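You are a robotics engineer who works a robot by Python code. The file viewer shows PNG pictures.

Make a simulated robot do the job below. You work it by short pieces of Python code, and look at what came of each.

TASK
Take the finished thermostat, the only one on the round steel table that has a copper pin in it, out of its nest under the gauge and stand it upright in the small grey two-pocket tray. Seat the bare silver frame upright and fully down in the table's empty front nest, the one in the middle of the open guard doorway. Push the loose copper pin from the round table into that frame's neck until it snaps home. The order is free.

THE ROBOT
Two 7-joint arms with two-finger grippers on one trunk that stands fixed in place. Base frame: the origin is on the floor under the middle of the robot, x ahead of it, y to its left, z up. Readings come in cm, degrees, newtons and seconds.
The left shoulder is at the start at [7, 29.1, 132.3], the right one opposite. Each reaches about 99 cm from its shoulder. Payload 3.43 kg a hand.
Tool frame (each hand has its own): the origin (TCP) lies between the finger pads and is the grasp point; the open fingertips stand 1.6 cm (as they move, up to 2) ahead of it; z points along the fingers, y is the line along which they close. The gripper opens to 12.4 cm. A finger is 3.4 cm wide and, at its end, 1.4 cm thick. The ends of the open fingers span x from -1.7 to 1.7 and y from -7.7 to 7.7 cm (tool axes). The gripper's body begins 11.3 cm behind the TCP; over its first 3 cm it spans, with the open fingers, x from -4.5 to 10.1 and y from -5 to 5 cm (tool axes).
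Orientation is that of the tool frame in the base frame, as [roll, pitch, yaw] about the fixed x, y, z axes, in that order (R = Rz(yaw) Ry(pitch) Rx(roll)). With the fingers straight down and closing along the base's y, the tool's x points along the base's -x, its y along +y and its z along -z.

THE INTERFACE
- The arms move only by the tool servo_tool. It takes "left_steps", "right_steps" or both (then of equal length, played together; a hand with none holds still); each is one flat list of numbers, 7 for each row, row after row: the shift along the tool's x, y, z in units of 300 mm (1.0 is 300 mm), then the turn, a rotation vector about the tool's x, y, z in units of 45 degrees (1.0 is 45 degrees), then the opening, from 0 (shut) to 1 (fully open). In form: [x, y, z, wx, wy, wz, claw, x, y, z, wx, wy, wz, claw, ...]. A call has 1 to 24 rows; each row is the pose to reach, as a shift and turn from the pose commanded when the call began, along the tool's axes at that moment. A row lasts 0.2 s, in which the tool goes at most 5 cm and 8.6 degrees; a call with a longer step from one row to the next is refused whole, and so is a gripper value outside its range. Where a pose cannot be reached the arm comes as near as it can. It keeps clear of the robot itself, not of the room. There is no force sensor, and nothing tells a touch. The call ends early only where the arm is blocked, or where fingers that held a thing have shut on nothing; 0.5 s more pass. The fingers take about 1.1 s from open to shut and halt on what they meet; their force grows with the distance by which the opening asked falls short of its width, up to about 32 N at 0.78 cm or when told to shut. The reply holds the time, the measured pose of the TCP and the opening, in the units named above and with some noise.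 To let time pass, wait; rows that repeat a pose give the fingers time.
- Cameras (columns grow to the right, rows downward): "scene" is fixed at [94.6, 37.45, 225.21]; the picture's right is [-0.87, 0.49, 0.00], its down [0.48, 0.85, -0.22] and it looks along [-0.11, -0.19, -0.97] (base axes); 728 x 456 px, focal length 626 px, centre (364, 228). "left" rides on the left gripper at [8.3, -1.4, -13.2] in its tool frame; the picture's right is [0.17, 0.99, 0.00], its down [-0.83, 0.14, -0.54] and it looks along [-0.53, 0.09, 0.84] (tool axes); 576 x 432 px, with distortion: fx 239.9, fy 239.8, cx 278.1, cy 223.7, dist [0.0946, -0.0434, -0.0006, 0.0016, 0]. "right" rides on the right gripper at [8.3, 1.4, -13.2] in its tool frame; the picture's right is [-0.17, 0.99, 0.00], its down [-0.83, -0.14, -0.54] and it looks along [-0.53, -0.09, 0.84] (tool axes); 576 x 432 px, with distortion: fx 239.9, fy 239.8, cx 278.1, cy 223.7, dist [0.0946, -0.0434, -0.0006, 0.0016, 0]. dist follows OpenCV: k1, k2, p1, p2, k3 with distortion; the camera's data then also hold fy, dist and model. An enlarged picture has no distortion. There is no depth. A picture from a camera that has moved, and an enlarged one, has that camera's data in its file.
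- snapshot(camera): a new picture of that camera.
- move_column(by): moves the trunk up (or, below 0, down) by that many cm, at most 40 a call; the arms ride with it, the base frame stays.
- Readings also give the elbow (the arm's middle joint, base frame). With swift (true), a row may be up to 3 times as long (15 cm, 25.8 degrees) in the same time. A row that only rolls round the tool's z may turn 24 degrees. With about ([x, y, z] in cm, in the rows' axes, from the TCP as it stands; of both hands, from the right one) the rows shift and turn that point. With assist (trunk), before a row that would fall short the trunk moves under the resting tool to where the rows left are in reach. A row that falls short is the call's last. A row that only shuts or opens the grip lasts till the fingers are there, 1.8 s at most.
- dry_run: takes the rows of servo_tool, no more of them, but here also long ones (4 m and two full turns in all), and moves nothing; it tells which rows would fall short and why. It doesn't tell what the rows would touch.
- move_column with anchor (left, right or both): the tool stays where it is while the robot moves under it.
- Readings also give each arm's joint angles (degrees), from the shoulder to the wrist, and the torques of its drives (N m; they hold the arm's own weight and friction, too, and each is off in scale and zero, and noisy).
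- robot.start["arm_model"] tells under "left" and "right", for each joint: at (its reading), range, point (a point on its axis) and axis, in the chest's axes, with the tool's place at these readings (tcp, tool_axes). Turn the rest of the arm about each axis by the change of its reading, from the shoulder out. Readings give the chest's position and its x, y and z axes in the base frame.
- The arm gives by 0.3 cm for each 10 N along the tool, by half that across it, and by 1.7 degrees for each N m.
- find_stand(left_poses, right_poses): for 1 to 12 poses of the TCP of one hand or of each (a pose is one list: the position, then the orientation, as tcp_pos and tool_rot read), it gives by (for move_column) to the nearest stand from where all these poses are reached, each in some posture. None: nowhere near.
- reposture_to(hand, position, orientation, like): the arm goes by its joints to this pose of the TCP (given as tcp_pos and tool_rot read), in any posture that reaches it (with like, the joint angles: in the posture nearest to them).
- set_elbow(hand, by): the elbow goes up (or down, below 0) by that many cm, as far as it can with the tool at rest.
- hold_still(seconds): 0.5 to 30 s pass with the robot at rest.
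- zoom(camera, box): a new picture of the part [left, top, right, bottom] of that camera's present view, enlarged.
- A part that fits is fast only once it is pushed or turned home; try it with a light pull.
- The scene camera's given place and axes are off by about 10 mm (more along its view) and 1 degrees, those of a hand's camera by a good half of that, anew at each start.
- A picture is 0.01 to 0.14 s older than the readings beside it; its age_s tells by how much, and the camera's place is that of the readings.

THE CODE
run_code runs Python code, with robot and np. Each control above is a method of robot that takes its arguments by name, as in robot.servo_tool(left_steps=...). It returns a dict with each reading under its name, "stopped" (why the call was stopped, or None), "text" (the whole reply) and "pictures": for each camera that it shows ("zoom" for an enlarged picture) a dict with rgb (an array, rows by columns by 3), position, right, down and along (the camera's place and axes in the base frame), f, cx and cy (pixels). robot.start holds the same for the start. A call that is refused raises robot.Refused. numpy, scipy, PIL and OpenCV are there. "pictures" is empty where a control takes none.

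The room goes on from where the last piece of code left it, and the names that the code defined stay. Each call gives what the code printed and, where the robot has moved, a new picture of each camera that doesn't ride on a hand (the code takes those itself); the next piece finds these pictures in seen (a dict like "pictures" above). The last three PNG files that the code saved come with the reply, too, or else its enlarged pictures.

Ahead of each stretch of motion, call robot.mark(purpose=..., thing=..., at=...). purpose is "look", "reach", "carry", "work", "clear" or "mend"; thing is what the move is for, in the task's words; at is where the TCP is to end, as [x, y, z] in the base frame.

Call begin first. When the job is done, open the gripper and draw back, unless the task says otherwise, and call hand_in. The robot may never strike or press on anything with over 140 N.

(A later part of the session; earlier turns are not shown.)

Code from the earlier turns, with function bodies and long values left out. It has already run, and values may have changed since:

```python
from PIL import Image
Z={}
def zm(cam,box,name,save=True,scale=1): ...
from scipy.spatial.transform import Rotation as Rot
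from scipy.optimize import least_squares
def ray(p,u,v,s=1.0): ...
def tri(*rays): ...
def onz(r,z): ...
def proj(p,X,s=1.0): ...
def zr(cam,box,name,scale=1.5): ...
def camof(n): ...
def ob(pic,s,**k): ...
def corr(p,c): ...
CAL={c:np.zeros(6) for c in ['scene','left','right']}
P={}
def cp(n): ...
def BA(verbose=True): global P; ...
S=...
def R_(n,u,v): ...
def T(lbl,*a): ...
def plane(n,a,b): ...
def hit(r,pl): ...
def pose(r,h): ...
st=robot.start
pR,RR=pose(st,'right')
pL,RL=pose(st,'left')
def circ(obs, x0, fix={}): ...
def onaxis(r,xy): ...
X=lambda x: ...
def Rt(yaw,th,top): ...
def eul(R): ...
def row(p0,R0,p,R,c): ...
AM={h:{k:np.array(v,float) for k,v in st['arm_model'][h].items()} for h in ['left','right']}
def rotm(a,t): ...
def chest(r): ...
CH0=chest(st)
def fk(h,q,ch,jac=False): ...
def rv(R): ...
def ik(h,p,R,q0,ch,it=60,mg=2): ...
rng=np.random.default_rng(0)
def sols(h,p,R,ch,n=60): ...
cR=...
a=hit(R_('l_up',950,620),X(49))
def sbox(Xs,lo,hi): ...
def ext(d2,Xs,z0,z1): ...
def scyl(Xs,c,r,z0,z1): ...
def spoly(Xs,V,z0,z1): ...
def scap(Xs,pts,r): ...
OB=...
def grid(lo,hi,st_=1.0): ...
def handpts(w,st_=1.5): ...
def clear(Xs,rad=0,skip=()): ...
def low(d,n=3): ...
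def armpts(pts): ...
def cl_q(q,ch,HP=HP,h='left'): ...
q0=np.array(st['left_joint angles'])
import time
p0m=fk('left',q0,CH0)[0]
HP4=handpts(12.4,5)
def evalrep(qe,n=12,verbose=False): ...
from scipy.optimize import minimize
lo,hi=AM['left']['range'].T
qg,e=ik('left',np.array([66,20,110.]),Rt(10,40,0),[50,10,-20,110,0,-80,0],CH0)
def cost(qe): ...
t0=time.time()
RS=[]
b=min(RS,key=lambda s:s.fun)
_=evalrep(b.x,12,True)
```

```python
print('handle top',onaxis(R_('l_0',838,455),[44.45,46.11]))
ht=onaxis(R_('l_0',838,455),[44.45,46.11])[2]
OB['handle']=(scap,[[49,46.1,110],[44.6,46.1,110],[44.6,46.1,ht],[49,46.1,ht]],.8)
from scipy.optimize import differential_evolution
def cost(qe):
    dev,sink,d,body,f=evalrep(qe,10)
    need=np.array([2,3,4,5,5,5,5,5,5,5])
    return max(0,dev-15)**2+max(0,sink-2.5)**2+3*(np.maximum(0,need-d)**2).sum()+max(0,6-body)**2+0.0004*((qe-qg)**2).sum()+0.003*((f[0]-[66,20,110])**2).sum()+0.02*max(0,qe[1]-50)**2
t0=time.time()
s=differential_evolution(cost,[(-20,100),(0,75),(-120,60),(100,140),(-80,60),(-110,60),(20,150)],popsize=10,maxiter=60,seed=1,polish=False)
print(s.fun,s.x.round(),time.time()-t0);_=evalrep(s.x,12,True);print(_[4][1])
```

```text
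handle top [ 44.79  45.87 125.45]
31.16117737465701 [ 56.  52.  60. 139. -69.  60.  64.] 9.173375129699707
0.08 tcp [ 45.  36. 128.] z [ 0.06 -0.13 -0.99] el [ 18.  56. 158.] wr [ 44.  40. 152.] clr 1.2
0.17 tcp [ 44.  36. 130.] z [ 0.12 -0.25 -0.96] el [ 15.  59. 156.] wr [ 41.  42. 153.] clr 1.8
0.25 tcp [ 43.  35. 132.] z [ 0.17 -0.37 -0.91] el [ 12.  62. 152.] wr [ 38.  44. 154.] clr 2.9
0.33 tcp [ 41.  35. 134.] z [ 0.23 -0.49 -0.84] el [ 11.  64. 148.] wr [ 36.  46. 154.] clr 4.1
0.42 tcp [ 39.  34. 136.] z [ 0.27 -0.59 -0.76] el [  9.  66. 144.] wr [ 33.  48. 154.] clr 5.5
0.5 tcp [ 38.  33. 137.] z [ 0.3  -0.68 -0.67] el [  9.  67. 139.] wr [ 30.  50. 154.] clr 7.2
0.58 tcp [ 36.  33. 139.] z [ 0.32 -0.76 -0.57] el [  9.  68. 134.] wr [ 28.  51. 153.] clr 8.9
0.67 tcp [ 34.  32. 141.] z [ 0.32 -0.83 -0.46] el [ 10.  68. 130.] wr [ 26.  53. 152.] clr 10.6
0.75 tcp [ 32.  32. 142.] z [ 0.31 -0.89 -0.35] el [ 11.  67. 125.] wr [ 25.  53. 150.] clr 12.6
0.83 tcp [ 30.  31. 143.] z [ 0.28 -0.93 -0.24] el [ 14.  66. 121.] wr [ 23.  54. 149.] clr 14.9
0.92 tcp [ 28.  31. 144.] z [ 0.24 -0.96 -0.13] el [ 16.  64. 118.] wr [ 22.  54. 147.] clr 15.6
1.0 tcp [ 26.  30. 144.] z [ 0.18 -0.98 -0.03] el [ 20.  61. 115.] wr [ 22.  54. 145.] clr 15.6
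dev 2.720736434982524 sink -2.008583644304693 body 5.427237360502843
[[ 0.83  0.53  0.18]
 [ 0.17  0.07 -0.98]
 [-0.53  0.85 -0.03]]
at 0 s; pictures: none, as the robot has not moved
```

```python
def evalseg(qa,qe,n=12,verbose=False,HPx=None,ch=None):
    HPx=HP4 if HPx is None else HPx; ch=ch or CH0
    ts=np.linspace(0,1,n+1);F=[fk('left',qa+(qe-qa)*t,ch) for t in ts]
    T_=np.array([f[0] for f in F]);pa,pe=T_[0],T_[-1];F=F[1:]
    dev=scap(T_,[pa,pe+1e-6],0).max();sink=min(pa[2],pe[2])-T_[:,2].min();L=np.linalg.norm(np.diff(T_,axis=0),axis=1).sum()
    Xs=np.array([np.vstack([f[0]+HPx@f[1].T,armpts(f[2])]) for f in F]);m=Xs.shape[1];rad=np.r_[np.zeros(len(HPx)),np.full(m-len(HPx),5.5)]
    Xf=Xs.reshape(-1,3)
    d=np.min([OB[k][0](Xf,*OB[k][1:]) for k in ['door','handle','cables','jbox','bpost','rpost','n1']]+[sbox(Xf,[32,-13,126],[48,2,160])],0).reshape(n,m)-rad
    body=sbox(Xs[:,:len(HPx)].reshape(-1,3),[-15,-22,80],[22,22,150]).min()
    if verbose:
        for t,f,dd in zip(ts[1:],F,d.min(1)): print(round(t,2),'tcp',f[0].round(),'z',f[1][:,2].round(2),'x',f[1][:,0].round(2),'el',f[2][3].round(),'wr',f[2][5].round(),'clr',round(dd,1))
        print('dev',dev,'sink',sink,'body',body,'L',L)
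    return dev,sink,d.min(1),body,F[-1],L
def cost2(x):
    qa,qb=x[:7],x[7:];c=0
    for a,b,need in [(q0,qa,np.array([2,3,4,5,6,6,6])),(qa,qb,np.full(7,6.5))]:
        dev,sink,d,body,f,L=evalseg(a,b,7)
        c+=max(0,dev-10)**2+max(0,sink-1.5)**2+3*(np.maximum(0,need-d)**2).sum()+max(0,6-body)**2+0.0002*((a-b)**2).sum()+0.15*L
    return c+0.002*((qb-qg)**2).sum()+0.2*np.linalg.norm(f[0]-[66,20,110])
t0=time.time()
s=differential_evolution(cost2,[(-20,100),(20,130),(-90,70),(110,139),(-80,20),(-100,60),(40,160)]+[(20,80),(0,60),(-90,10),(100,138),(-70,30),(-108,-20),(0,120)],popsize=6,maxiter=170,seed=2,polish=False,mutation=(0.4,0.9),recombination=0.9)
print(s.fun,s.x.round(),time.time()-t0);QA,QB=s.x[:7],s.x[7:];_=evalseg(q0,QA,8,True);_=evalseg(QA,QB,10,True)
```

```text
36.200120704701646 [ 52. 111. -29. 139. -79.  45.  86.  46.  40. -57. 138.   7. -78.  45.] 15.20963168144226
0.12 tcp [ 43.  41. 125.] z [-0.04 -0.   -1.  ] x [-1.    0.04  0.04] el [ 18.  54. 160.] wr [ 44.  41. 149.] clr 0.4
0.25 tcp [ 40.  45. 123.] z [-0.08 -0.03 -1.  ] x [-0.99  0.09  0.07] el [ 15.  56. 159.] wr [ 41.  45. 148.] clr 2.1
0.38 tcp [ 36.  47. 121.] z [-0.12 -0.07 -0.99] x [-0.98  0.16  0.11] el [ 12.  58. 157.] wr [ 39.  49. 145.] clr 4.8
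0.5 tcp [ 32.  48. 119.] z [-0.17 -0.13 -0.98] x [-0.96  0.24  0.14] el [  9.  60. 155.] wr [ 36.  51. 143.] clr 7.1
0.62 tcp [ 28.  48. 116.] z [-0.22 -0.2  -0.96] x [-0.93  0.34  0.15] el [  7.  62. 153.] wr [ 34.  53. 140.] clr 9.4
0.75 tcp [ 25.  47. 114.] z [-0.28 -0.27 -0.92] x [-0.88  0.46  0.13] el [  6.  63. 150.] wr [ 31.  54. 137.] clr 10.8
0.88 tcp [ 21.  46. 112.] z [-0.33 -0.34 -0.88] x [-0.81  0.58  0.09] el [  5.  65. 147.] wr [ 30.  54. 133.] clr 11.9
1.0 tcp [ 18.  44. 110.] z [-0.39 -0.39 -0.83] x [-0.72  0.69  0.02] el [  4.  66. 144.] wr [ 28.  53. 130.] clr 12.5
dev 7.8599346817627 sink 0.0 body 15.028176943619648 L 37.456776930433875
0.1 tcp [ 24.  41. 105.] z [-0.25 -0.42 -0.87] x [-0.62  0.76 -0.19] el [  6.  67. 140.] wr [ 30.  51. 127.] clr 9.0
0.2 tcp [ 29.  37. 102.] z [-0.07 -0.48 -0.87] x [-0.51  0.77 -0.38] el [  8.  68. 136.] wr [ 31.  49. 123.] clr 6.6
0.3 tcp [ 35.  32. 100.] z [ 0.11 -0.55 -0.83] x [-0.4   0.74 -0.54] el [ 10.  68. 131.] wr [ 32.  45. 120.] clr 6.0
0.4 tcp [40. 27. 99.] z [ 0.29 -0.59 -0.75] x [-0.31  0.68 -0.66] el [ 12.  67. 127.] wr [ 33.  42. 118.] clr 6.0
0.5 tcp [ 45.  23. 100.] z [ 0.45 -0.61 -0.65] x [-0.25  0.61 -0.75] el [ 14.  66. 122.] wr [ 34.  38. 116.] clr 6.7
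0.6 tcp [ 48.  20. 101.] z [ 0.6  -0.58 -0.56] x [-0.24  0.54 -0.81] el [ 16.  64. 118.] wr [ 34.  34. 114.] clr 7.4
0.7 tcp [ 51.  18. 102.] z [ 0.71 -0.51 -0.49] x [-0.26  0.46 -0.85] el [ 17.  62. 114.] wr [ 34.  31. 114.] clr 8.4
0.8 tcp [ 53.  17. 102.] z [ 0.78 -0.41 -0.48] x [-0.33  0.38 -0.86] el [ 18.  59. 110.] wr [ 34.  27. 113.] clr 8.6
0.9 tcp [ 53.  16. 101.] z [ 0.8  -0.31 -0.52] x [-0.43  0.3  -0.85] el [ 19.  56. 107.] wr [ 33.  23. 113.] clr 8.8
1.0 tcp [51. 15. 99.] z [ 0.77 -0.22 -0.6 ] x [-0.56  0.22 -0.8 ] el [ 20.  52. 104.] wr [ 32.  20. 114.] clr 10.5
dev 5.523290646128608 sink 0.0 body 8.116034546802567 L 50.58611924543062
at 0 s; pictures: none, as the robot has not moved
```

```python
def res2(x):
    qa,qb=x[:7],x[7:];r=[]
    for a,b,need in [(q0,qa,np.array([2.5,4,5,6,6,6,6])),(qa,qb,np.full(7,6.5))]:
        dev,sink,d,body,f,L=evalseg(a,b,7)
        r+=[max(0,dev-11),max(0,sink-1.5),*(1.5*np.maximum(0,need-d)),max(0,6-body),*(0.014*(a-b)),0.06*L]
    return np.r_[r,0.04*(qb-qg),0.1*(f[0]-[64,18,113])]
RS=[]
for k in range(8):
    x0=np.clip(np.array([15,85,10,135,-75,-10,110,50,30,-45,130,-10,-95,50.])+rng.normal(0,12,14)*(k>0),np.r_[lo,lo]+6,np.r_[hi,hi]-6)
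    s=least_squares(res2,x0,bounds=(np.r_[lo,lo]+5,np.r_[hi,hi]-5),max_nfev=60,x_scale=10);RS.append(s);print(round(s.cost,2),s.x.round())
s=min(RS,key=lambda s:s.cost);QA,QB=s.x[:7],s.x[7:];_=evalseg(q0,QA,10,True);_=evalseg(QA,QB,10,True)
```

```text
21.0 [ 64.  98. -46. 139. -73.  23.  77.  48.  43. -53. 138.  12. -71.  58.]
151.94 [ 18.  76. -21. 135. -78. -17. 137.  56.  48. -59. 126.  11. -96.  48.]
18.14 [ 67. 104. -47. 139. -72.  37.  99.  55.  50. -61. 139.  -1. -73.  43.]
31.29 [ 48.  90.  28. 139. -50.  51. 140.  43.  41. -59. 139.   2. -37.  30.]
18.39 [ 68. 104. -47. 139. -77.  38.  93.  55.  51. -61. 139.  -2. -73.  42.]
18.69 [ 64. 100. -43. 139. -75.  36. 118.  49.  47. -57. 139.   6. -71.  47.]
18.05 [ 68. 105. -48. 139. -71.  39.  89.  53.  50. -59. 139.  -3. -73.  42.]
62.34 [ 65.  49.  45. 134. -66.  56. 152.  76.   4. -21. 137.  -4. -61. -30.]
0.1 tcp [ 44.  41. 125.] z [-0.01 -0.   -1.  ] x [-1.    0.01  0.01] el [ 18.  54. 160.] wr [ 44.  42. 150.] clr 0.3
0.2 tcp [ 41.  45. 124.] z [-0.02 -0.03 -1.  ] x [-1.    0.02  0.02] el [ 14.  56. 159.] wr [ 42.  46. 148.] clr 1.8
0.3 tcp [ 38.  48. 122.] z [-0.04 -0.07 -1.  ] x [-1.    0.06  0.04] el [ 11.  58. 157.] wr [ 39.  49. 147.] clr 4.3
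0.4 tcp [ 35.  49. 120.] z [-0.06 -0.12 -0.99] x [-0.99  0.1   0.05] el [  9.  60. 156.] wr [ 37.  52. 144.] clr 6.6
0.5 tcp [ 32.  49. 118.] z [-0.09 -0.19 -0.98] x [-0.98  0.17  0.05] el [  7.  62. 153.] wr [ 34.  54. 142.] clr 7.8
0.6 tcp [ 30.  49. 115.] z [-0.11 -0.26 -0.96] x [-0.97  0.24  0.05] el [  5.  63. 151.] wr [ 32.  55. 138.] clr 9.6
0.7 tcp [ 27.  48. 112.] z [-0.14 -0.33 -0.93] x [-0.94  0.34  0.03] el [  4.  64. 148.] wr [ 31.  56. 135.] clr 10.8
0.8 tcp [ 25.  45. 110.] z [-0.18 -0.4  -0.9 ] x [-0.9   0.43 -0.01] el [  3.  65. 145.] wr [ 30.  55. 132.] clr 11.3
0.9 tcp [ 23.  43. 108.] z [-0.23 -0.46 -0.86] x [-0.84  0.54 -0.07] el [  3.  66. 142.] wr [ 29.  54. 129.] clr 11.7
1.0 tcp [ 21.  40. 107.] z [-0.28 -0.51 -0.81] x [-0.76  0.63 -0.14] el [  3.  67. 140.] wr [ 28.  53. 126.] clr 11.6
dev 11.011010809254858 sink 0.0 body 11.606633873922917 L 40.750879389898145
0.1 tcp [ 26.  38. 103.] z [-0.15 -0.51 -0.85] x [-0.65  0.69 -0.31] el [  6.  67. 137.] wr [ 30.  50. 124.] clr 8.2
0.2 tcp [ 31.  34. 101.] z [-0.   -0.53 -0.85] x [-0.53  0.72 -0.45] el [  8.  68. 134.] wr [ 31.  48. 122.] clr 6.3
0.3 tcp [ 36.  31. 100.] z [ 0.15 -0.56 -0.82] x [-0.41  0.72 -0.57] el [ 11.  68. 131.] wr [ 32.  45. 120.] clr 5.9
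0.4 tcp [ 41.  27. 100.] z [ 0.31 -0.58 -0.76] x [-0.31  0.69 -0.65] el [ 13.  67. 128.] wr [ 33.  42. 118.] clr 6.0
0.5 tcp [ 45.  24. 100.] z [ 0.45 -0.58 -0.68] x [-0.23  0.66 -0.71] el [ 15.  66. 125.] wr [ 34.  38. 117.] clr 6.4
0.6 tcp [ 48.  22. 101.] z [ 0.58 -0.55 -0.61] x [-0.19  0.63 -0.75] el [ 17.  65. 121.] wr [ 34.  35. 116.] clr 6.7
0.7 tcp [ 51.  20. 102.] z [ 0.68 -0.49 -0.54] x [-0.18  0.6  -0.78] el [ 18.  63. 118.] wr [ 34.  32. 115.] clr 7.0
0.8 tcp [ 53.  19. 102.] z [ 0.76 -0.41 -0.51] x [-0.22  0.57 -0.79] el [ 20.  61. 115.] wr [ 34.  29. 115.] clr 7.0
0.9 tcp [ 54.  19. 102.] z [ 0.81 -0.3  -0.5 ] x [-0.29  0.54 -0.79] el [ 21.  59. 112.] wr [ 34.  26. 115.] clr 7.1
1.0 tcp [ 53.  19. 101.] z [ 0.82 -0.2  -0.54] x [-0.39  0.5  -0.77] el [ 21.  57. 109.] wr [ 33.  24. 115.] clr 7.2
dev 4.248080277755971 sink 1.5399591615710477 body 7.618294755845971 L 41.55598752834267
at 0 s; pictures: none, as the robot has not moved
```

```python
from scipy.spatial.transform import Slerp
def simservo(q,pe,Re,ch=None,n=12):
    ch=ch or CH0
    p,R,_=fk('left',q,ch);w=rv(R.T@Re);E=0
    for t in np.linspace(0,1,n+1)[1:]:
        q,e=ik('left',p+(pe-p)*t,R@Rot.from_rotvec(w*t).as_matrix(),q,ch,it=10);E=max(E,e)
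    return q,E
def bestrep(qa,verbose=False,HPx=None):
    def res(qb):
        dev,sink,d,body,f,L=evalseg(qa,qb,7,HPx=HPx)
        return np.r_[max(0,dev-11),max(0,sink-1.5),1.5*np.maximum(0,6-d),max(0,5-body),0.014*(qa-qb),0.06*L,0.04*(qb-qg),0.1*(f[0]-[64,18,113])]
    s=least_squares(res,np.array([50,45,-55,135,0,-73,45.]),bounds=(lo+5,hi-5),max_nfev=30,x_scale=10)
    if verbose: evalseg(qa,s.x,10,True,HPx=HPx)
    return s
H7=handpts(7,5)
for pe,e in [([30,40,122],[0,0,0]),([27,40,118],[-15,0,-15]),([28,38,112],[-30,0,-30]),([32,36,115],[-35,0,-30]),([32,35,120],[-35,-10,-20]),([30,36,108],[-40,0,-40]),([33,33,125],[-45,-10,-10]),([25,38,112],[-30,10,-30])]:
    Re=Rot.from_euler('zyx',e[::-1],degrees=True).as_matrix()@RL
    qa,E=simservo(q0,np.array(pe,float),Re);s=bestrep(qa,HPx=H7)
    print(pe,e,qa.round(),round(E,2),'->',round(s.cost,1),s.x.round(),robot.dry_run(left_steps=[float(v) for v in row(pL,RL,pe,Re,0.6)])['text'][:130])
```

```text
[30, 40, 122] [0, 0, 0] [ 35. 138.  11. 142. -57.  45. 156.] 1.1 -> 17.3 [ 25.  30. -42. 139.  28. -26.  48.] every row is in reach
[27, 40, 118] [-15, 0, -15] [ 42. 145. -21. 142. -32.  44. 130.] 1.97 -> 15.0 [ 27.  41. -41. 139.  24. -26.  23.] left hand would fall short: row 1 (row 1: joint 4, 5 at its end (1 is at the shoulder); short by 2.3 cm and 2.0 degrees; the last 
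[28, 38, 112] [-30, 0, -30] [ 56. 117. -32. 142. -49.  37. 111.] 0.55 -> 9.9 [ 40.  38. -46. 139.  12. -56.  32.] every row is in reach
[32, 36, 115] [-35, 0, -30] [ -9.  85.  61. 138. -82.  41. 116.] 0.08 -> 17.6 [  1. -12. -18. 139.   2. -27.  46.] every row is in reach
[32, 35, 120] [-35, -10, -20] [-13.  83.  80. 142. -82.  43. 135.] 0.82 -> 17.6 [ 33.  50. -52. 139.  26. -18.  23.] every row is in reach
[30, 36, 108] [-40, 0, -40] [-10.  75.  51. 138. -82.  33.  95.] 0.02 -> 11.2 [ 27.  32. -32. 139.   2. -49.  27.] every row is in reach
[33, 33, 125] [-45, -10, -10] [ 26.  79.  50. 140. -82.  49. 152.] 0.01 -> 21.8 [ 34.  36. -41. 139.  15. -29.  37.] every row is in reach
[25, 38, 112] [-30, 10, -30] [ 64. 106. -29. 142. -70.  44. 110.] 0.02 -> 10.2 [ 51.  47. -57. 139.   2. -65.  43.] every row is in reach
at 0 s; pictures: scene
```

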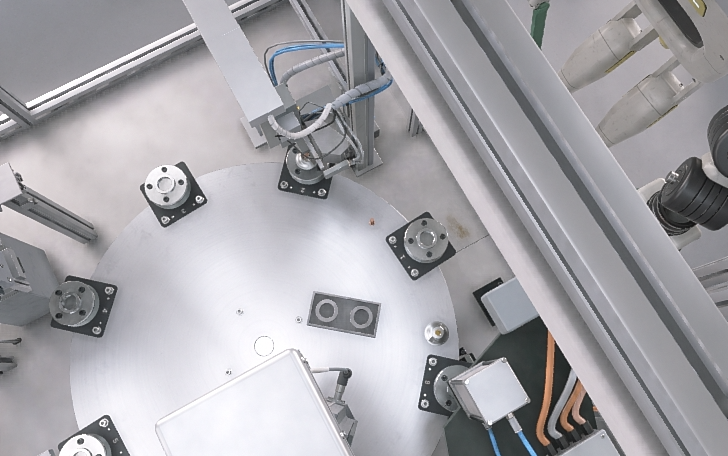

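```python
def dry(wps,r0=None):
    p,R=pose(r0 or st,'left')
    try: return robot.dry_run(left_steps=[float(v) for w in wps for v in row(p,R,w[0],w[1],0.6)])['text']
    except robot.Refused as e: return 'REF '+str(e)
print(robot.dry_run(left_steps=[0,0,0,0,0,0,1.]).keys())
for pe,e in [([36,33,112],[-45,0,-40]),([34,34,110],[-45,0,-40]),([32,36,115],[-35,0,-30]),([30,36,108],[-40,0,-40]),([36,30,108],[-50,0,-50]),([33,32,104],[-45,0,-50]),([38,28,110],[-55,-10,-60]),([40,26,110],[-60,-15,-70]),([30,34,102],[-40,0,-50])]:
    Re=Rot.from_euler('zyx',e[::-1],degrees=True).as_matrix()@RL
    w=[(np.array(pe,float),Re),(np.array([54,16,106.]),Rt(-25,25,0)),(np.array([84.2,-9.6,103]),Rt(-35,28,0))]
    q=q0;o=[]
    for a in w: q,E=simservo(q,*a);o.append((q.round(),round(E,1)))
    print(pe,e,o,'\n   ',dry(w)[:230])
```

```text
dict_keys(['stopped', 'text', 'every row is in reach', 'pictures'])
[36, 33, 112] [-45, 0, -40] [(array([ 10.,  86.,  27., 131., -67.,  37., 102.]), np.float64(0.0)), (array([-64., 131.,  43., 140.,  41., -59.,  66.]), np.float64(1.5)), (array([-64., 145.,  66.,  98.,   2., -19.,  99.]), np.float64(19.7))] 
    left hand would fall short: row 2, 3 (row 2: joint 4 at its end (1 is at the shoulder); short by 11.8 cm and 27.0 degrees; another posture of the arm reaches the last pose; with assist the robot looks for a place from which the ro
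[34, 34, 110] [-45, 0, -40] [(array([ 12.,  77.,  29., 132., -79.,  35.,  98.]), np.float64(0.0)), (array([ 71.,  57., -76., 140.,   4., -59.,  66.]), np.float64(1.8)), (array([ 94.,   5., -77.,  59., -20., -25.,  75.]), np.float64(0.0))] 
    left hand would fall short: row 2, 3 (row 2: joint 4 at its end (1 is at the shoulder); short by 14.3 cm and 31.0 degrees; another posture of the arm reaches the last pose; with assist the robot looks for a place from which the ro
[32, 36, 115] [-35, 0, -30] [(array([ -9.,  85.,  61., 138., -82.,  41., 116.]), np.float64(0.1)), (array([-64., 131.,  43., 140.,  41., -59.,  66.]), np.float64(3.3)), (array([-64., 145.,  66.,  98.,   2., -19.,  99.]), np.float64(19.7))] 
    left hand would fall short: row 2, 3 (row 2: joint 4 at its end (1 is at the shoulder); short by 23.8 cm and 45.0 degrees; another posture of the arm reaches the last pose; with assist the robot looks for a place from which the ro
[30, 36, 108] [-40, 0, -40] [(array([-10.,  75.,  51., 138., -82.,  33.,  95.]), np.float64(0.0)), (array([-64., 131.,  43., 140.,  41., -59.,  66.]), np.float64(2.7)), (array([-64., 145.,  66.,  98.,   2., -19.,  99.]), np.float64(19.7))] 
    left hand would fall short: row 2, 3 (row 2: joint 4 at its end (1 is at the shoulder); short by 23.5 cm and 43.0 degrees; another posture of the arm reaches the last pose; with assist the robot looks for a place from which the ro
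[36, 30, 108] [-50, 0, -50] [(array([ -1.,  88.,  23., 132., -53.,  33.,  91.]), np.float64(0.0)), (array([-64., 131.,  43., 140.,  41., -59.,  66.]), np.float64(0.9)), (array([-64., 145.,  66.,  98.,   2., -19.,  99.]), np.float64(19.7))] 
    left hand would fall short: row 3 (row 3: joint 1, 2 at its end (1 is at the shoulder); short by 22.7 cm and 7.0 degrees; another posture of the arm reaches the last pose; with assist the robot looks for a place from which the row
[33, 32, 104] [-45, 0, -50] [(array([  3.,  77.,  24., 134., -69.,  26.,  85.]), np.float64(0.0)), (array([ 61.,  55., -63., 140.,  -4., -59.,  66.]), np.float64(1.3)), (array([ 90.,   4., -67.,  59., -21., -27.,  66.]), np.float64(0.0))] 
    left hand would fall short: row 2, 3 (row 2: joint 4 at its end (1 is at the shoulder); short by 11.2 cm and 25.0 degrees; another posture of the arm reaches the last pose; with assist the robot looks for a place from which the ro
[38, 28, 110] [-55, -10, -60] [(array([  3.,  76.,  26., 136., -55.,  26.,  85.]), np.float64(0.0)), (array([ 58.,  54., -59., 140.,  -6., -59.,  66.]), np.float64(1.1)), (array([ 89.,   3., -65.,  59., -21., -28.,  63.]), np.float64(0.0))] 
    left hand would fall short: row 3 (row 3: joint 1, 2 at its end (1 is at the shoulder); short by 22.7 cm and 7.0 degrees; another posture of the arm reaches the last pose; with assist the robot looks for a place from which the row
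[40, 26, 110] [-60, -15, -70] [(array([  1.,  76.,  22., 137., -44.,  21.,  76.]), np.float64(0.0)), (array([ 51.,  51., -49., 140., -13., -59.,  66.]), np.float64(0.8)), (array([ 86.,   2., -58.,  59., -22., -30.,  57.]), np.float64(0.0))] 
    every row is in reach
[30, 34, 102] [-40, 0, -50] [(array([  1.,  70.,  31., 137., -82.,  22.,  82.]), np.float64(0.0)), (array([-64., 131.,  43., 140.,  41., -59.,  66.]), np.float64(1.9)), (array([-64., 145.,  66.,  98.,   2., -19.,  99.]), np.float64(19.7))] 
    left hand would fall short: row 2, 3 (row 2: joint 4 at its end (1 is at the shoulder); short by 19.4 cm and 37.0 degrees; another posture of the arm reaches the last pose; with assist the robot looks for a place from which the ro
at 0 s; pictures: scene
```

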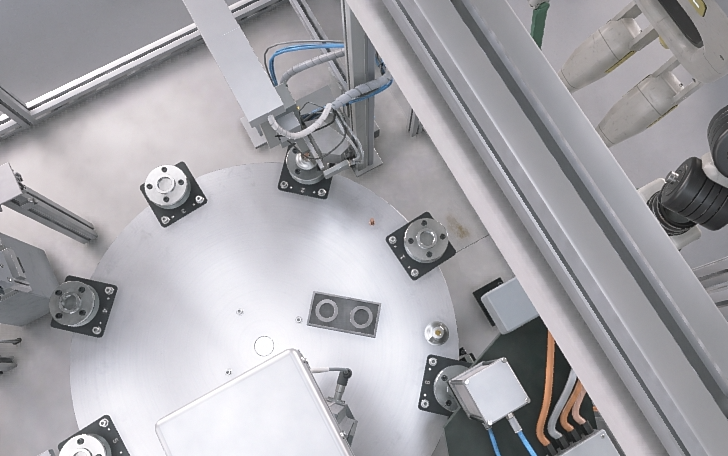

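```python
from scipy.interpolate import CubicSpline
from scipy.spatial.transform import RotationSpline
cur=dict(st); CMD=[pL.copy(),RL.copy(),1.0]
def path(wps,vmax=3.5,wmax=7.0,start=None,smooth=True,nmin=2,ease=True):
    # wps: list of (p,R); returns list of poses
    W=[start or (CMD[0],CMD[1])]+[(np.array(p,float),R) for p,R in wps]
    Ps=np.array([w[0] for w in W]);Rs=Rot.from_matrix([w[1] for w in W])
    seg=np.maximum(np.linalg.norm(np.diff(Ps,axis=0),axis=1)/vmax,np.degrees((Rs[:-1].inv()*Rs[1:]).magnitude())/wmax)+1e-4
    u=np.r_[0,np.cumsum(seg)]
    if smooth and len(W)>2:
        fp=CubicSpline(u,Ps,bc_type='natural');Rm=Rs[len(W)//2];fv=CubicSpline(u,(Rm.inv()*Rs).as_rotvec(),bc_type='natural');fr=lambda t:Rm*Rot.from_rotvec(fv(t))
    else:
        fp=lambda t:np.stack([np.interp(t,u,Ps[:,i]) for i in range(3)],1);fr=Slerp(u,Rs)
    uu=np.linspace(0,u[-1],400);pp=fp(uu);rr=fr(uu)
    s=np.r_[0,np.cumsum(np.maximum(np.linalg.norm(np.diff(pp,axis=0),axis=1)/vmax,np.degrees((rr[:-1].inv()*rr[1:]).magnitude())/wmax)+1e-9)]
    n=max(nmin,int(np.ceil(s[-1]+(1.0 if ease else 0))));w=np.ones(n)
    if ease and n>2: w[0]=w[-1]=0.5
    t=np.clip(np.interp(np.cumsum(w)/w.sum()*s[-1],s,uu),0,u[-1])
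    return list(zip(fp(t),fr(t).as_matrix()))
def rows(ps,claw=None):
    cl=[CMD[2]]*len(ps) if claw is None else (list(claw) if np.ndim(claw) else [claw]*len(ps))
    return [float(v) for (p,R),c in zip(ps,cl) for v in row(CMD[0],CMD[1],p,R,c)]
def check(ps,w=7,q=None,every=1,skip=(),HPx=None):
    q=np.array(cur['left_joint angles']) if q is None else q;ch=chest(cur);H=handpts(w,1.5) if HPx is None else HPx
    for i,(p,R) in enumerate(ps):
        q,e=ik('left',p,R,q,ch,it=15,mg=1)
        if i%every==0 or i==len(ps)-1:
            pts=fk('left',q,ch)[2];print(i,p.round(1),q.round(),round(e,1),'el',pts[3].round(),'wr',pts[5].round(),low({k:v for k,v in cl_q(q,ch,H).items() if k not in skip}))
    return q
def dryr(ps,claw=None):
    try: return robot.dry_run(left_steps=rows(ps,claw))['text']
    except robot.Refused as e: return 'REF '+str(e)
OB['rhand']=(sbox,[32,-13,127],[48,3,160])
Rv=Rot.from_euler('zyx',[-70,-15,-60],degrees=True).as_matrix()@RL
print(Rv,np.array([40,26,110])-24.5*Rv[:,2])
for via,end in [([40,26,110],[56,14,105]),([39,26,108],[56,14,104]),([40,25,107],[56,14,104]),([41,25,109],[56,14,105])]:
    ps=path([(via,Rv),(end,Rt(-30,28,0))],vmax=4,wmax=8)
    print(len(ps),via,dryr(ps+[(np.array([84.2,-9.6,103]),Rt(-35,30,0)),(np.array([80,10,110]),Rt(-15,30,0)),(np.array([95,20.4,99.6]),Rt(0,31,0))]))
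ps=path([([39,26,108],Rv),([56,14,104],Rt(-30,28,0))],vmax=4,wmax=8);check(ps,12.4)
```

```text
[[-0.33  0.91  0.26]
 [ 0.39  0.38 -0.84]
 [-0.86 -0.17 -0.48]] [ 33.66  46.49 121.83]
18 [40, 26, 110] every row is in reach
18 [39, 26, 108] every row is in reach
18 [40, 25, 107] every row is in reach
18 [41, 25, 109] every row is in reach
0 [ 45.6  36.6 125.1] [  5. 137.  38. 118. -70.  42. 148.] 0.0 el [ 20.  54. 159.] wr [ 45.  38. 150.] [('handle', 0.8), ('door', 1.5), ('cables', 2.5)]
1 [ 44.3  36.2 123.8] [  7. 131.  38. 123. -67.  38. 146.] 0.0 el [ 18.  57. 157.] wr [ 42.  39. 148.] [('handle', 1.1), ('door', 2.3), ('cables', 4.4)]
2 [ 43.1  35.8 122.5] [ 10. 123.  37. 128. -65.  36. 142.] 0.0 el [ 16.  60. 154.] wr [ 40.  41. 146.] [('handle', 1.1), ('door', 3.1), ('cables', 5.7)]
3 [ 41.8  35.4 121.2] [ 12. 116.  36. 131. -64.  34. 137.] 0.0 el [ 14.  63. 150.] wr [ 38.  43. 144.] [('handle', 1.3), ('door', 4.0), ('cables', 6.7)]
4 [ 40.6  34.9 119.9] [ 15. 108.  34. 134. -65.  32. 130.] 0.0 el [ 12.  65. 145.] wr [ 36.  44. 142.] [('handle', 1.9), ('door', 4.8), ('cables', 7.4)]
5 [ 39.5  34.4 118.5] [ 17. 100.  33. 137. -66.  31. 123.] 0.0 el [ 11.  67. 140.] wr [ 35.  46. 140.] [('handle', 1.9), ('door', 5.6), ('cables', 8.2)]
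6 [ 38.4  33.8 117.1] [ 20.  91.  32. 138. -70.  31. 115.] 0.0 el [ 10.  68. 134.] wr [ 34.  47. 137.] [('handle', 2.2), ('door', 6.4), ('cables', 9.0)]
7 [ 37.5  33.  115.6] [ 20.  81.  32. 138. -75.  31. 106.] 0.0 el [  9.  67. 128.] wr [ 33.  48. 134.] [('handle', 2.9), ('door', 7.3), ('cables', 9.7)]
8 [ 36.7  32.1 114. ] [ 19.  73.  34. 138. -78.  30.  96.] 0.0 el [  9.  66. 122.] wr [ 32.  49. 131.] [('handle', 3.7), ('door', 7.8), ('cables', 10.5)]
9 [ 36.3  30.9 112.3] [ 16.  66.  34. 138. -78.  30.  86.] 0.0 el [  8.  65. 118.] wr [ 32.  50. 127.] [('handle', 4.4), ('door', 8.2), ('cables', 11.1)]
10 [ 36.8  28.8 110.1] [ 14.  61.  30. 137. -75.  27.  76.] 0.0 el [  7.  64. 115.] wr [ 32.  49. 123.] [('handle', 4.6), ('door', 8.8), ('cables', 11.4)]
11 [ 38.8  26.2 108.1] [ 15.  56.  23. 136. -70.  19.  71.] 0.0 el [  7.  62. 112.] wr [ 33.  47. 120.] [('handle', 4.9), ('door', 9.2), ('jbox', 10.7)]
12 [ 41.6  23.7 106.9] [ 19.  52.  16. 137. -67.   8.  72.] 0.0 el [  8.  60. 109.] wr [ 33.  44. 118.] [('handle', 5.3), ('jbox', 9.4), ('door', 9.6)]
13 [ 44.7  21.5 106. ] [ 23.  48.   9. 138. -65.  -4.  73.] 0.0 el [  9.  58. 107.] wr [ 34.  40. 117.] [('handle', 6.2), ('jbox', 8.3), ('cables', 8.9)]
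14 [ 47.9  19.3 105.4] [ 29.  44.   1. 139. -64. -18.  75.] 0.0 el [ 12.  56. 105.] wr [ 34.  36. 117.] [('handle', 7.0), ('jbox', 7.5), ('cables', 8.1)]
15 [ 51.1  17.1 104.8] [ 34.  37.  -6. 138. -63. -33.  76.] 0.0 el [ 15.  52. 102.] wr [ 35.  32. 116.] [('handle', 6.9), ('jbox', 7.1), ('cables', 7.9)]
16 [ 54.4  15.  104.3] [ 37.  30. -12. 136. -61. -48.  74.] 0.0 el [ 17.  48. 100.] wr [ 37.  27. 116.] [('n1', 7.0), ('n1p', 7.2), ('jbox', 7.6)]
17 [ 56.  14. 104.] [ 37.  25. -14. 134. -58. -55.  69.] 0.0 el [18. 45. 98.] wr [ 37.  25. 116.] [('n1', 5.8), ('n1p', 6.2), ('n1r', 7.5)]
at 0 s; pictures: scene
```

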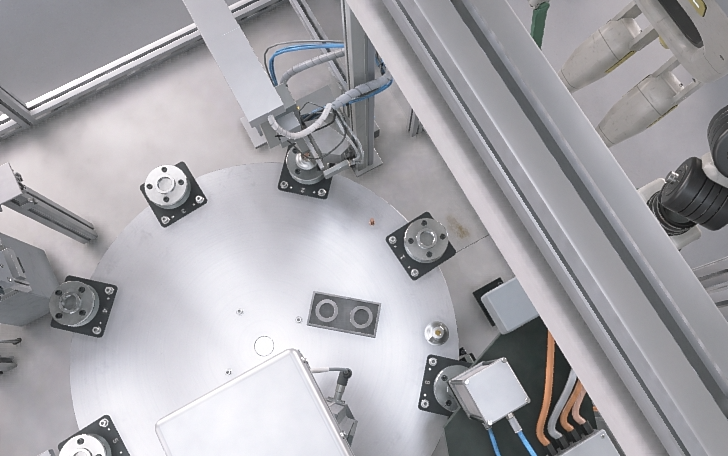

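```python
R35=RL@Rot.from_rotvec(0.36*rv(RL.T@Rv)).as_matrix()
tail=[(np.array([84.2,-9.6,103]),Rt(-35,30,0)),(np.array([80,10,110]),Rt(-15,30,0)),(np.array([95,20.4,99.6]),Rt(0,31,0))]
for w1,via,end in [([38,32,121],[37.5,25,107.5],[60,11,106]),([38.5,32.5,121],[38,25.5,108],[60,11,106]),([38,33,121],[37.5,26,108],[60,11,106])]:
    ps=path([(w1,R35),(via,Rv),(end,Rt(-32,28,0))],vmax=4,wmax=7.5)
    print(len(ps),w1,dryr(ps+tail))
ps=path([([38,32,121],R35),([37.5,25,107.5],Rv),([60,11,106],Rt(-32,28,0))],vmax=4,wmax=7.5);check(ps,10)
```

```text
20 [38, 32, 121] left hand would fall short: row 5, 6, 7, 8, 9, 10, 11, 12, 13, 14, 15, 16, 17, 18, 19, 21, 22, 23 (row 5: joint 4 at its end (1 is at the shoulder); short by 0.4 cm and 1.0 degrees; another posture of the arm reaches the last pose; with assist the robot looks for a place from which the rows are in reach)
20 [38.5, 32.5, 121] left hand would fall short: row 6, 7, 8, 9, 10, 11, 12, 13, 14, 15, 16, 17, 18, 21, 22, 23 (row 6: joint 4 at its end (1 is at the shoulder); short by 1.6 cm and 6.0 degrees; another posture of the arm reaches the last pose; with assist the robot looks for a place from which the rows are in reach)
20 [38, 33, 121] left hand would fall short: row 6, 7, 8, 9, 10, 11, 12, 13, 14, 15, 16, 17, 18, 19, 21, 22, 23 (row 6: joint 4 at its end (1 is at the shoulder); short by 1.9 cm and 7.0 degrees; another posture of the arm reaches the last pose; with assist the robot looks for a place from which the rows are in reach)
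0 [ 45.1  36.2 125.2] [  6. 137.  39. 119. -70.  41. 150.] 0.0 el [ 19.  54. 159.] wr [ 44.  37. 150.] [('handle', 2.5), ('door', 3.0), ('cables', 3.1)]
1 [ 42.8  34.9 124.2] [  9. 131.  41. 127. -67.  38. 152.] 0.0 el [ 17.  57. 157.] wr [ 40.  37. 148.] [('handle', 3.8), ('door', 4.9), ('cables', 6.3)]
2 [ 40.8  33.7 123.2] [ 12. 124.  41. 134. -65.  34. 152.] 0.0 el [ 15.  60. 154.] wr [ 37.  38. 147.] [('handle', 5.1), ('door', 7.0), ('cables', 8.6)]
3 [ 39.1  32.7 122. ] [ 14. 117.  41. 140. -63.  31. 151.] 0.0 el [ 13.  62. 151.] wr [ 34.  39. 145.] [('handle', 6.3), ('door', 8.9), ('cables', 10.0)]
4 [ 37.7  31.8 120.7] [ 30. 122.  16. 143. -46.  29. 145.] 0.8 el [  8.  61. 154.] wr [ 33.  40. 143.] [('handle', 6.9), ('door', 9.6), ('cables', 10.3)]
5 [ 36.5  31.1 119.2] [ 32. 146. -14. 143.  -8.  28. 134.] 2.1 el [  6.  51. 164.] wr [ 32.  42. 141.] [('handle', 6.8), ('door', 9.4), ('cables', 10.2)]
6 [ 35.7  30.4 117.7] [ 30. 145. -21. 143.  -0.  27. 124.] 2.9 el [  8.  52. 163.] wr [ 32.  44. 138.] [('handle', 6.1), ('door', 9.2), ('cables', 10.4)]
7 [ 35.   29.8 116.1] [ 29. 138. -25. 143.  -0.  26. 114.] 3.3 el [  8.  56. 160.] wr [ 32.  46. 135.] [('handle', 6.0), ('door', 9.4), ('cables', 10.9)]
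8 [ 34.6  29.2 114.4] [ 29. 131. -29. 143.  -0.  25. 103.] 3.0 el [  8.  59. 156.] wr [ 31.  47. 132.] [('handle', 5.9), ('door', 10.0), ('cables', 11.8)]
9 [ 34.6  28.4 112.6] [ 28. 124. -33. 143.  -0.  23.  93.] 2.2 el [  9.  62. 153.] wr [ 30.  47. 128.] [('handle', 6.2), ('door', 10.8), ('cables', 12.7)]
10 [ 34.9  27.5 110.7] [ 26. 118. -35. 143.   0.  21.  84.] 1.0 el [  9.  64. 149.] wr [ 30.  47. 125.] [('handle', 7.1), ('door', 11.7), ('cables', 13.6)]
11 [ 36.3  26.  108.5] [ 21. 110. -31. 141.  -1.  19.  75.] 0.0 el [ 11.  66. 143.] wr [ 30.  46. 121.] [('handle', 7.2), ('door', 11.8), ('cables', 13.5)]
12 [ 39.   23.9 106.8] [ 14.  97. -19. 138. -10.  15.  71.] 0.0 el [ 11.  68. 135.] wr [ 32.  45. 118.] [('handle', 6.1), ('door', 10.5), ('cables', 11.9)]
13 [ 42.1  21.8 106. ] [ 20.  76. -11. 137. -31.   7.  70.] 0.0 el [  9.  66. 122.] wr [ 34.  42. 117.] [('handle', 5.4), ('door', 9.9), ('cables', 10.2)]
14 [ 45.3  19.8 105.6] [ 30.  68. -16. 136. -37.  -2.  71.] 0.0 el [ 11.  64. 117.] wr [ 35.  39. 116.] [('handle', 5.5), ('cables', 8.6), ('jbox', 9.1)]
15 [ 48.5  17.8 105.5] [ 37.  60. -21. 136. -41. -13.  73.] 0.0 el [ 14.  62. 113.] wr [ 36.  36. 116.] [('handle', 5.3), ('cables', 7.3), ('jbox', 7.7)]
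16 [ 51.8  15.8 105.6] [ 44.  53. -25. 135. -44. -24.  75.] 0.0 el [ 18.  59. 110.] wr [ 38.  32. 117.] [('handle', 4.9), ('cables', 6.5), ('jbox', 7.0)]
17 [ 55.1  13.9 105.7] [ 49.  46. -30. 133. -46. -36.  78.] 0.0 el [ 21.  56. 108.] wr [ 39.  29. 117.] [('handle', 5.5), ('cables', 6.6), ('n1', 6.6)]
18 [ 58.4  12.  105.9] [ 54.  39. -33. 130. -48. -47.  79.] 0.0 el [ 24.  52. 106.] wr [ 41.  25. 117.] [('n1', 4.5), ('n1r', 6.1), ('handle', 6.1)]
19 [ 60.  11. 106.] [ 56.  35. -35. 128. -47. -52.  79.] 0.0 el [ 26.  50. 106.] wr [ 42.  22. 118.] [('n1', 3.8), ('n1r', 5.0), ('handle', 6.3)]
at 0 s; pictures: scene
```

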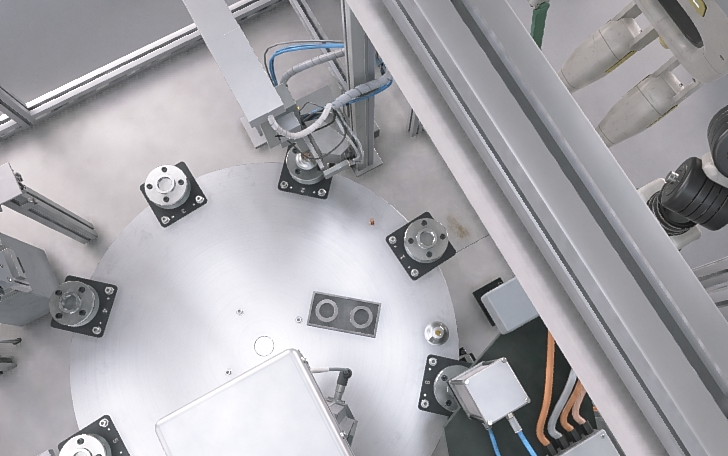

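```python
for w1,via,end in [([39.5,33.8,121],[38.5,26,108],[60,11,106]),([39.5,34,122],[38.5,26,108.5],[60,11,106]),([39.3,33.7,122],[38.5,26,108.5],[60,11,106]),([40,33,121.5],[39,25,108],[60,11,106])]:
    ps=path([(w1,R35),(via,Rv),(end,Rt(-32,28,0))],vmax=4,wmax=7)
    print(len(ps),w1,dryr(ps+tail[:1]))
ps=path([([39.5,34,122],R35),([38.5,26,108.5],Rv),([60,11,106],Rt(-32,28,0))],vmax=4,wmax=7);check(ps,9)
```

```text
20 [39.5, 33.8, 121] left hand would fall short: row 7, 8, 9, 10, 11, 12, 21 (row 7: joint 4 at its end (1 is at the shoulder); short by 1.2 cm and 5.0 degrees; another posture of the arm reaches the last pose; with assist the robot looks for a place from which the rows are in reach)
20 [39.5, 34, 122] left hand would fall short: row 7, 8, 9, 10, 11 (row 7: joint 4 at its end (1 is at the shoulder); short by 0.7 cm and 3.0 degrees; another posture of the arm reaches the last pose; with assist the robot looks for a place from which the rows are in reach)
20 [39.3, 33.7, 122] left hand would fall short: row 7, 8, 9, 10, 11, 12, 13, 14, 15, 21 (row 7: joint 4 at its end (1 is at the shoulder); short by 1.1 cm and 4.0 degrees; another posture of the arm reaches the last pose; with assist the robot looks for a place from which the rows are in reach)
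20 [40, 33, 121.5] left hand would fall short: row 7, 8, 9, 10, 11, 12, 21 (row 7: joint 4 at its end (1 is at the shoulder); short by 0.8 cm and 3.0 degrees; another posture of the arm reaches the last pose; with assist the robot looks for a place from which the rows are in reach)
0 [ 45.3  36.5 125.4] [  6. 138.  39. 118. -70.  42. 149.] 0.0 el [ 20.  54. 159.] wr [ 44.  37. 150.] [('handle', 2.7), ('cables', 2.9), ('door', 3.0)]
1 [ 43.6  35.8 124.7] [  9. 131.  39. 125. -68.  38. 150.] 0.0 el [ 17.  57. 157.] wr [ 41.  38. 149.] [('handle', 3.4), ('door', 3.7), ('cables', 5.5)]
2 [ 42.   35.1 123.9] [ 12. 124.  40. 131. -66.  35. 148.] 0.0 el [ 15.  60. 155.] wr [ 38.  39. 148.] [('handle', 4.1), ('door', 5.2), ('cables', 7.4)]
3 [ 40.6  34.5 122.9] [ 15. 117.  39. 136. -65.  33. 146.] 0.0 el [ 13.  62. 151.] wr [ 36.  40. 146.] [('handle', 4.8), ('door', 6.6), ('cables', 8.7)]
4 [ 39.3  33.9 121.8] [ 18. 110.  38. 140. -66.  31. 141.] 0.0 el [ 11.  65. 147.] wr [ 33.  42. 144.] [('handle', 5.3), ('door', 7.8), ('cables', 9.4)]
5 [ 38.3  33.4 120.6] [ 21. 102.  37. 143. -67.  29. 136.] 0.0 el [ 10.  66. 142.] wr [ 32.  43. 142.] [('handle', 6.0), ('door', 8.8), ('cables', 10.0)]
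6 [ 37.4  32.8 119.2] [ 29.  94.  29. 143. -69.  29. 127.] 0.8 el [ 10.  67. 137.] wr [ 31.  45. 140.] [('handle', 6.0), ('door', 8.9), ('cables', 10.0)]
7 [ 36.7  32.2 117.7] [ 16.  85.  42. 143. -73.  29. 118.] 1.2 el [  9.  68. 131.] wr [ 31.  47. 137.] [('handle', 5.7), ('door', 9.1), ('cables', 10.5)]
8 [ 36.2  31.5 116.1] [ -8.  81.  60. 143. -67.  28. 109.] 1.2 el [  7.  68. 129.] wr [ 31.  48. 134.] [('handle', 5.8), ('door', 9.6), ('cables', 11.2)]
9 [ 35.9  30.7 114.4] [-26.  78.  68. 143. -59.  27.  99.] 0.8 el [  4.  67. 128.] wr [ 30.  48. 131.] [('handle', 5.9), ('door', 10.3), ('cables', 12.0)]
10 [ 36.   29.6 112.5] [-29.  76.  63. 143. -53.  25.  90.] 0.0 el [  3.  67. 127.] wr [ 30.  48. 127.] [('handle', 6.5), ('door', 11.1), ('cables', 12.9)]
11 [ 36.7  28.  110.4] [-31.  77.  54. 140. -43.  23.  80.] 0.0 el [  3.  67. 127.] wr [ 31.  48. 124.] [('handle', 6.0), ('door', 10.7), ('cables', 12.8)]
12 [ 38.9  25.6 108.2] [-33.  83.  43. 138. -29.  19.  73.] 0.0 el [  7.  68. 129.] wr [ 32.  46. 120.] [('handle', 5.3), ('door', 9.7), ('cables', 11.3)]
13 [ 41.9  23.2 107.1] [-36.  92.  36. 137. -14.  11.  72.] 0.0 el [ 11.  68. 132.] wr [ 34.  44. 118.] [('handle', 4.7), ('door', 9.2), ('cables', 9.7)]
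14 [ 45.   20.8 106.5] [-40. 102.  34. 136.  -2.   2.  74.] 0.0 el [ 17.  66. 134.] wr [ 35.  40. 117.] [('handle', 4.8), ('cables', 8.0), ('jbox', 8.9)]
15 [ 48.3  18.6 106.2] [-45. 111.  35. 136.   7. -10.  77.] 0.0 el [ 22.  65. 135.] wr [ 36.  37. 117.] [('handle', 5.1), ('cables', 6.8), ('jbox', 7.3)]
16 [ 51.6  16.4 106. ] [-49. 119.  38. 135.  12. -21.  82.] 0.0 el [ 27.  62. 135.] wr [ 38.  33. 117.] [('handle', 4.4), ('cables', 6.1), ('jbox', 6.9)]
17 [ 55.   14.2 106. ] [-51. 127.  41. 133.  13. -33.  88.] 0.0 el [ 32.  58. 136.] wr [ 39.  29. 117.] [('handle', 3.0), ('cables', 6.3), ('n1', 7.1)]
18 [ 58.3  12.1 106. ] [-52. 136.  44. 130.  10. -44.  97.] 0.0 el [ 36.  54. 137.] wr [ 41.  25. 117.] [('handle', 1.6), ('n1', 4.8), ('door', 5.6)]
19 [ 60.  11. 106.] [-51. 141.  46. 128.   6. -49. 104.] 0.0 el [ 38.  52. 137.] wr [ 42.  22. 117.] [('handle', 2.0), ('n1', 4.0), ('door', 4.4)]
at 0 s; pictures: scene
```

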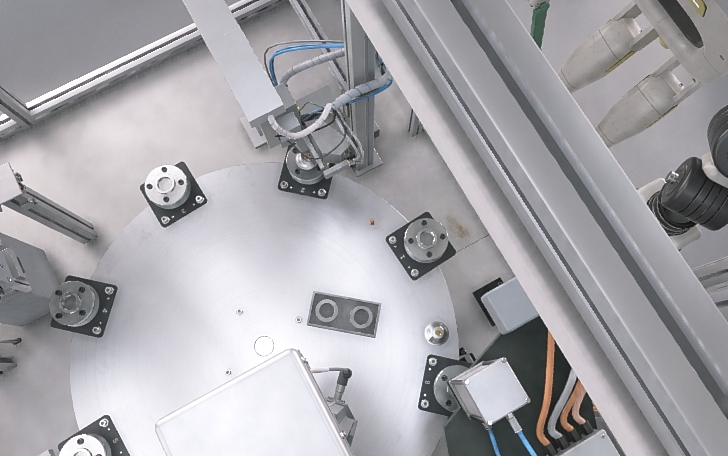

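```python
for w1,via,end in [([40.6,34.3,121.5],[39.3,26,108.5],[56,14,105.5]),([40.6,34,121],[39.5,25.5,108],[56,14,105.5]),([41,33.5,121],[39.5,25.5,108],[56,14,105.5]),([40.3,34.3,121.5],[39.3,26,108.5],[56,14,105.5])]:
    ps=path([(w1,R35),(via,Rv),(end,Rt(-30,28,0))],vmax=4,wmax=7)
    print(len(ps),w1,dryr(ps+tail))
ps=path([([40.6,34.3,121.5],R35),([39.3,26,108.5],Rv),([56,14,105.5],Rt(-30,28,0))],vmax=4,wmax=7);check(ps,9)
```

```text
20 [40.6, 34.3, 121.5] every row is in reach
20 [40.6, 34, 121] every row is in reach
20 [41, 33.5, 121] every row is in reach
20 [40.3, 34.3, 121.5] every row is in reach
0 [ 45.5  36.5 125.3] [  5. 138.  39. 118. -70.  42. 149.] 0.0 el [ 20.  54. 159.] wr [ 45.  37. 150.] [('handle', 2.7), ('cables', 2.7), ('door', 2.9)]
1 [ 44.1  36.  124.5] [  8. 132.  39. 124. -68.  38. 149.] 0.0 el [ 17.  57. 157.] wr [ 42.  38. 149.] [('handle', 3.1), ('door', 3.3), ('cables', 5.0)]
2 [ 42.8  35.4 123.6] [ 11. 125.  39. 130. -66.  35. 148.] 0.0 el [ 15.  59. 155.] wr [ 39.  39. 147.] [('handle', 3.6), ('door', 4.5), ('cables', 6.6)]
3 [ 41.7  34.8 122.6] [ 14. 119.  39. 134. -65.  32. 145.] 0.0 el [ 14.  62. 152.] wr [ 37.  41. 146.] [('handle', 4.1), ('door', 5.6), ('cables', 7.7)]
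4 [ 40.6  34.3 121.5] [ 16. 112.  37. 138. -65.  30. 141.] 0.0 el [ 12.  64. 148.] wr [ 35.  42. 144.] [('handle', 4.5), ('door', 6.6), ('cables', 8.2)]
5 [ 39.7  33.8 120.3] [ 18. 104.  36. 140. -66.  28. 135.] 0.0 el [ 11.  66. 143.] wr [ 33.  43. 142.] [('handle', 5.0), ('door', 7.4), ('cables', 8.7)]
6 [ 38.9  33.2 119.1] [ 20.  96.  35. 142. -68.  27. 128.] 0.0 el [ 10.  67. 138.] wr [ 32.  44. 140.] [('handle', 5.5), ('door', 8.2), ('cables', 9.3)]
7 [ 38.2  32.7 117.8] [ 21.  88.  35. 143. -71.  27. 120.] 0.1 el [ 10.  68. 132.] wr [ 31.  46. 137.] [('handle', 5.5), ('door', 8.7), ('cables', 9.9)]
8 [ 37.6  32.  116.4] [ 17.  80.  38. 143. -73.  27. 112.] 0.2 el [  9.  67. 127.] wr [ 31.  47. 135.] [('handle', 5.7), ('door', 9.1), ('cables', 10.5)]
9 [ 37.1  31.3 114.9] [ 16.  74.  39. 143. -74.  27. 103.] 0.0 el [  8.  67. 123.] wr [ 31.  48. 132.] [('handle', 5.6), ('door', 9.6), ('cables', 11.2)]
10 [ 36.9  30.3 113.3] [ 13.  68.  37. 141. -74.  26.  93.] 0.0 el [  7.  66. 120.] wr [ 31.  48. 129.] [('handle', 5.3), ('door', 9.8), ('cables', 11.7)]
11 [ 37.1  29.1 111.5] [ 12.  65.  33. 139. -71.  25.  84.] 0.0 el [  6.  65. 117.] wr [ 32.  48. 125.] [('handle', 5.0), ('door', 9.7), ('cables', 12.0)]
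12 [ 38.4  27.  109.2] [ 13.  61.  25. 137. -67.  22.  74.] 0.0 el [  6.  64. 115.] wr [ 33.  47. 122.] [('handle', 4.6), ('door', 9.3), ('cables', 11.2)]
13 [ 40.9  24.5 107.7] [ 16.  58.  16. 136. -62.  13.  71.] 0.0 el [  7.  62. 112.] wr [ 33.  45. 119.] [('handle', 4.6), ('door', 9.0), ('cables', 10.1)]
14 [ 43.9  22.2 106.8] [ 22.  55.   8. 137. -60.   2.  73.] 0.0 el [  9.  61. 110.] wr [ 34.  42. 118.] [('handle', 5.2), ('cables', 8.8), ('jbox', 9.3)]
15 [ 46.8  20.1 106.3] [ 27.  51.   1. 138. -59. -10.  75.] 0.0 el [ 11.  59. 108.] wr [ 34.  38. 117.] [('handle', 6.2), ('cables', 7.7), ('jbox', 8.5)]
16 [ 49.5  18.3 106. ] [ 33.  46.  -6. 139. -59. -23.  77.] 0.0 el [ 14.  56. 106.] wr [ 35.  35. 117.] [('handle', 6.4), ('cables', 7.3), ('jbox', 7.8)]
17 [ 52.1  16.5 105.8] [ 38.  40. -12. 138. -60. -36.  79.] 0.0 el [ 17.  53. 104.] wr [ 36.  31. 117.] [('handle', 6.8), ('cables', 7.4), ('jbox', 7.9)]
18 [ 54.7  14.8 105.6] [ 42.  34. -17. 136. -60. -49.  80.] 0.0 el [ 19.  50. 102.] wr [ 37.  27. 117.] [('n1', 7.9), ('cables', 8.2), ('handle', 8.2)]
19 [ 56.   14.  105.5] [ 43.  30. -20. 135. -58. -55.  78.] 0.0 el [ 20.  48. 101.] wr [ 37.  25. 117.] [('n1', 6.9), ('n1p', 7.9), ('n1r', 8.7)]
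at 0 s; pictures: scene
```

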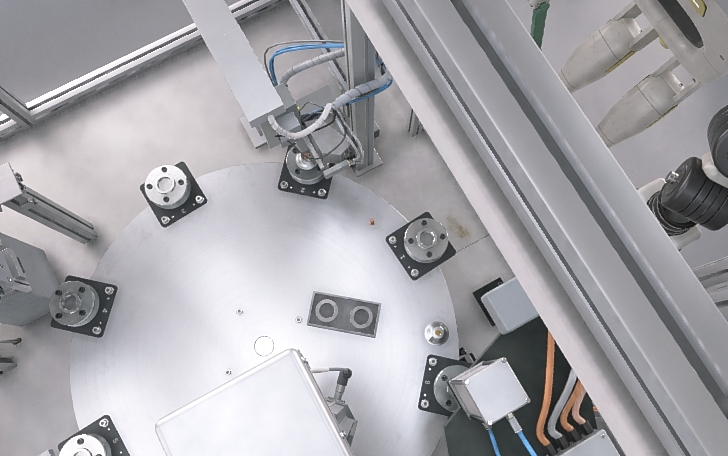

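```python
def show(r):
    print('stopped',r['stopped'],'t',r['time'],'pos',r['left_tcp_pos'],'rot',r['left_tool_rot'],'w',r['left_width'],'\n q',r['left_joint angles'],'el',r['left_elbow'],'tq',r['left_joint torques'],'\n chest',r['chest position'],r['chest axes'][0],'right',r['right_tcp_pos'])
def go(ps,claw=None,**k):
    global cur
    rw=rows(ps,claw);r=robot.servo_tool(left_steps=rw,**k);cur=r;show(r)
    p,R=pose(r,'left');e=p-ps[-1][0];a=np.degrees(rv(R@ps[-1][1].T));print(' err',e,a)
    if r['stopped'] or np.linalg.norm(e)>1.5: print(r['text']);CMD[:]=[p,R,rw[-1]]
    else: CMD[:]=[np.array(ps[-1][0],float),ps[-1][1],rw[-1]]
    return r
POSE={}
def snap(cam,name,scale=2,save=True):
    r=robot.snapshot(camera=cam);p=r['pictures'][cam];Z[name]=p;S[name]=scale;POSE[name]=pose(cur,'left')
    if save:
        im=Image.fromarray(p['rgb']);im.resize((int(im.width*scale),int(im.height*scale)),Image.LANCZOS).save(name+'.png')
def zat(cam,X,half,name,scale=None,save=True):
    scale=scale or (1.6 if cam=='scene' else 2)
    p=corr(robot.snapshot(camera=cam)['pictures'][cam],CAL[cam]);u,v=proj(p,X)[0];H,W=p['rgb'].shape[:2];hv=half*H/W
    u=np.clip(u,half,W-half);v=np.clip(v,hv,H-hv)
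    zm(cam,[u-half,v-hv,u+half,v+hv],name,save,scale);S[name]=scale;POSE[name]=pose(cur,'left')
ps=path([([41,33.5,121],R35),([39.5,25.5,108],Rv),([56,14,105.5],Rt(-30,28,0))],vmax=4,wmax=7)
robot.mark(purpose='reach',thing='finished thermostat',at=[56,14,105.5])
r=go(ps,0.55)
print(r['pictures'].keys())
snap('left','l_1');snap('right','r_1')
```

```text
stopped None t 4.5 pos [56.09, 13.84, 105.56] rot [179.6, 61.9, 149.4] w 6.86 
 q [44.1, 31.0, -20.2, 134.9, -58.7, -54.7, 79.1] el [20.69, 47.71, 101.56] tq [13.67, 3.73, 6.52, 6.86, 1.94, 0.34, 0.4] 
 chest [5.33, 0.06, 133.06] [0.9048, -0.0001, -0.4259] right [42.97, -5.01, 129.03]
 err [ 0.09 -0.16  0.06] [ 0.21 -0.01 -0.25]
dict_keys([])
at 4 s; pictures: scene, l_1.png, r_1.png
```

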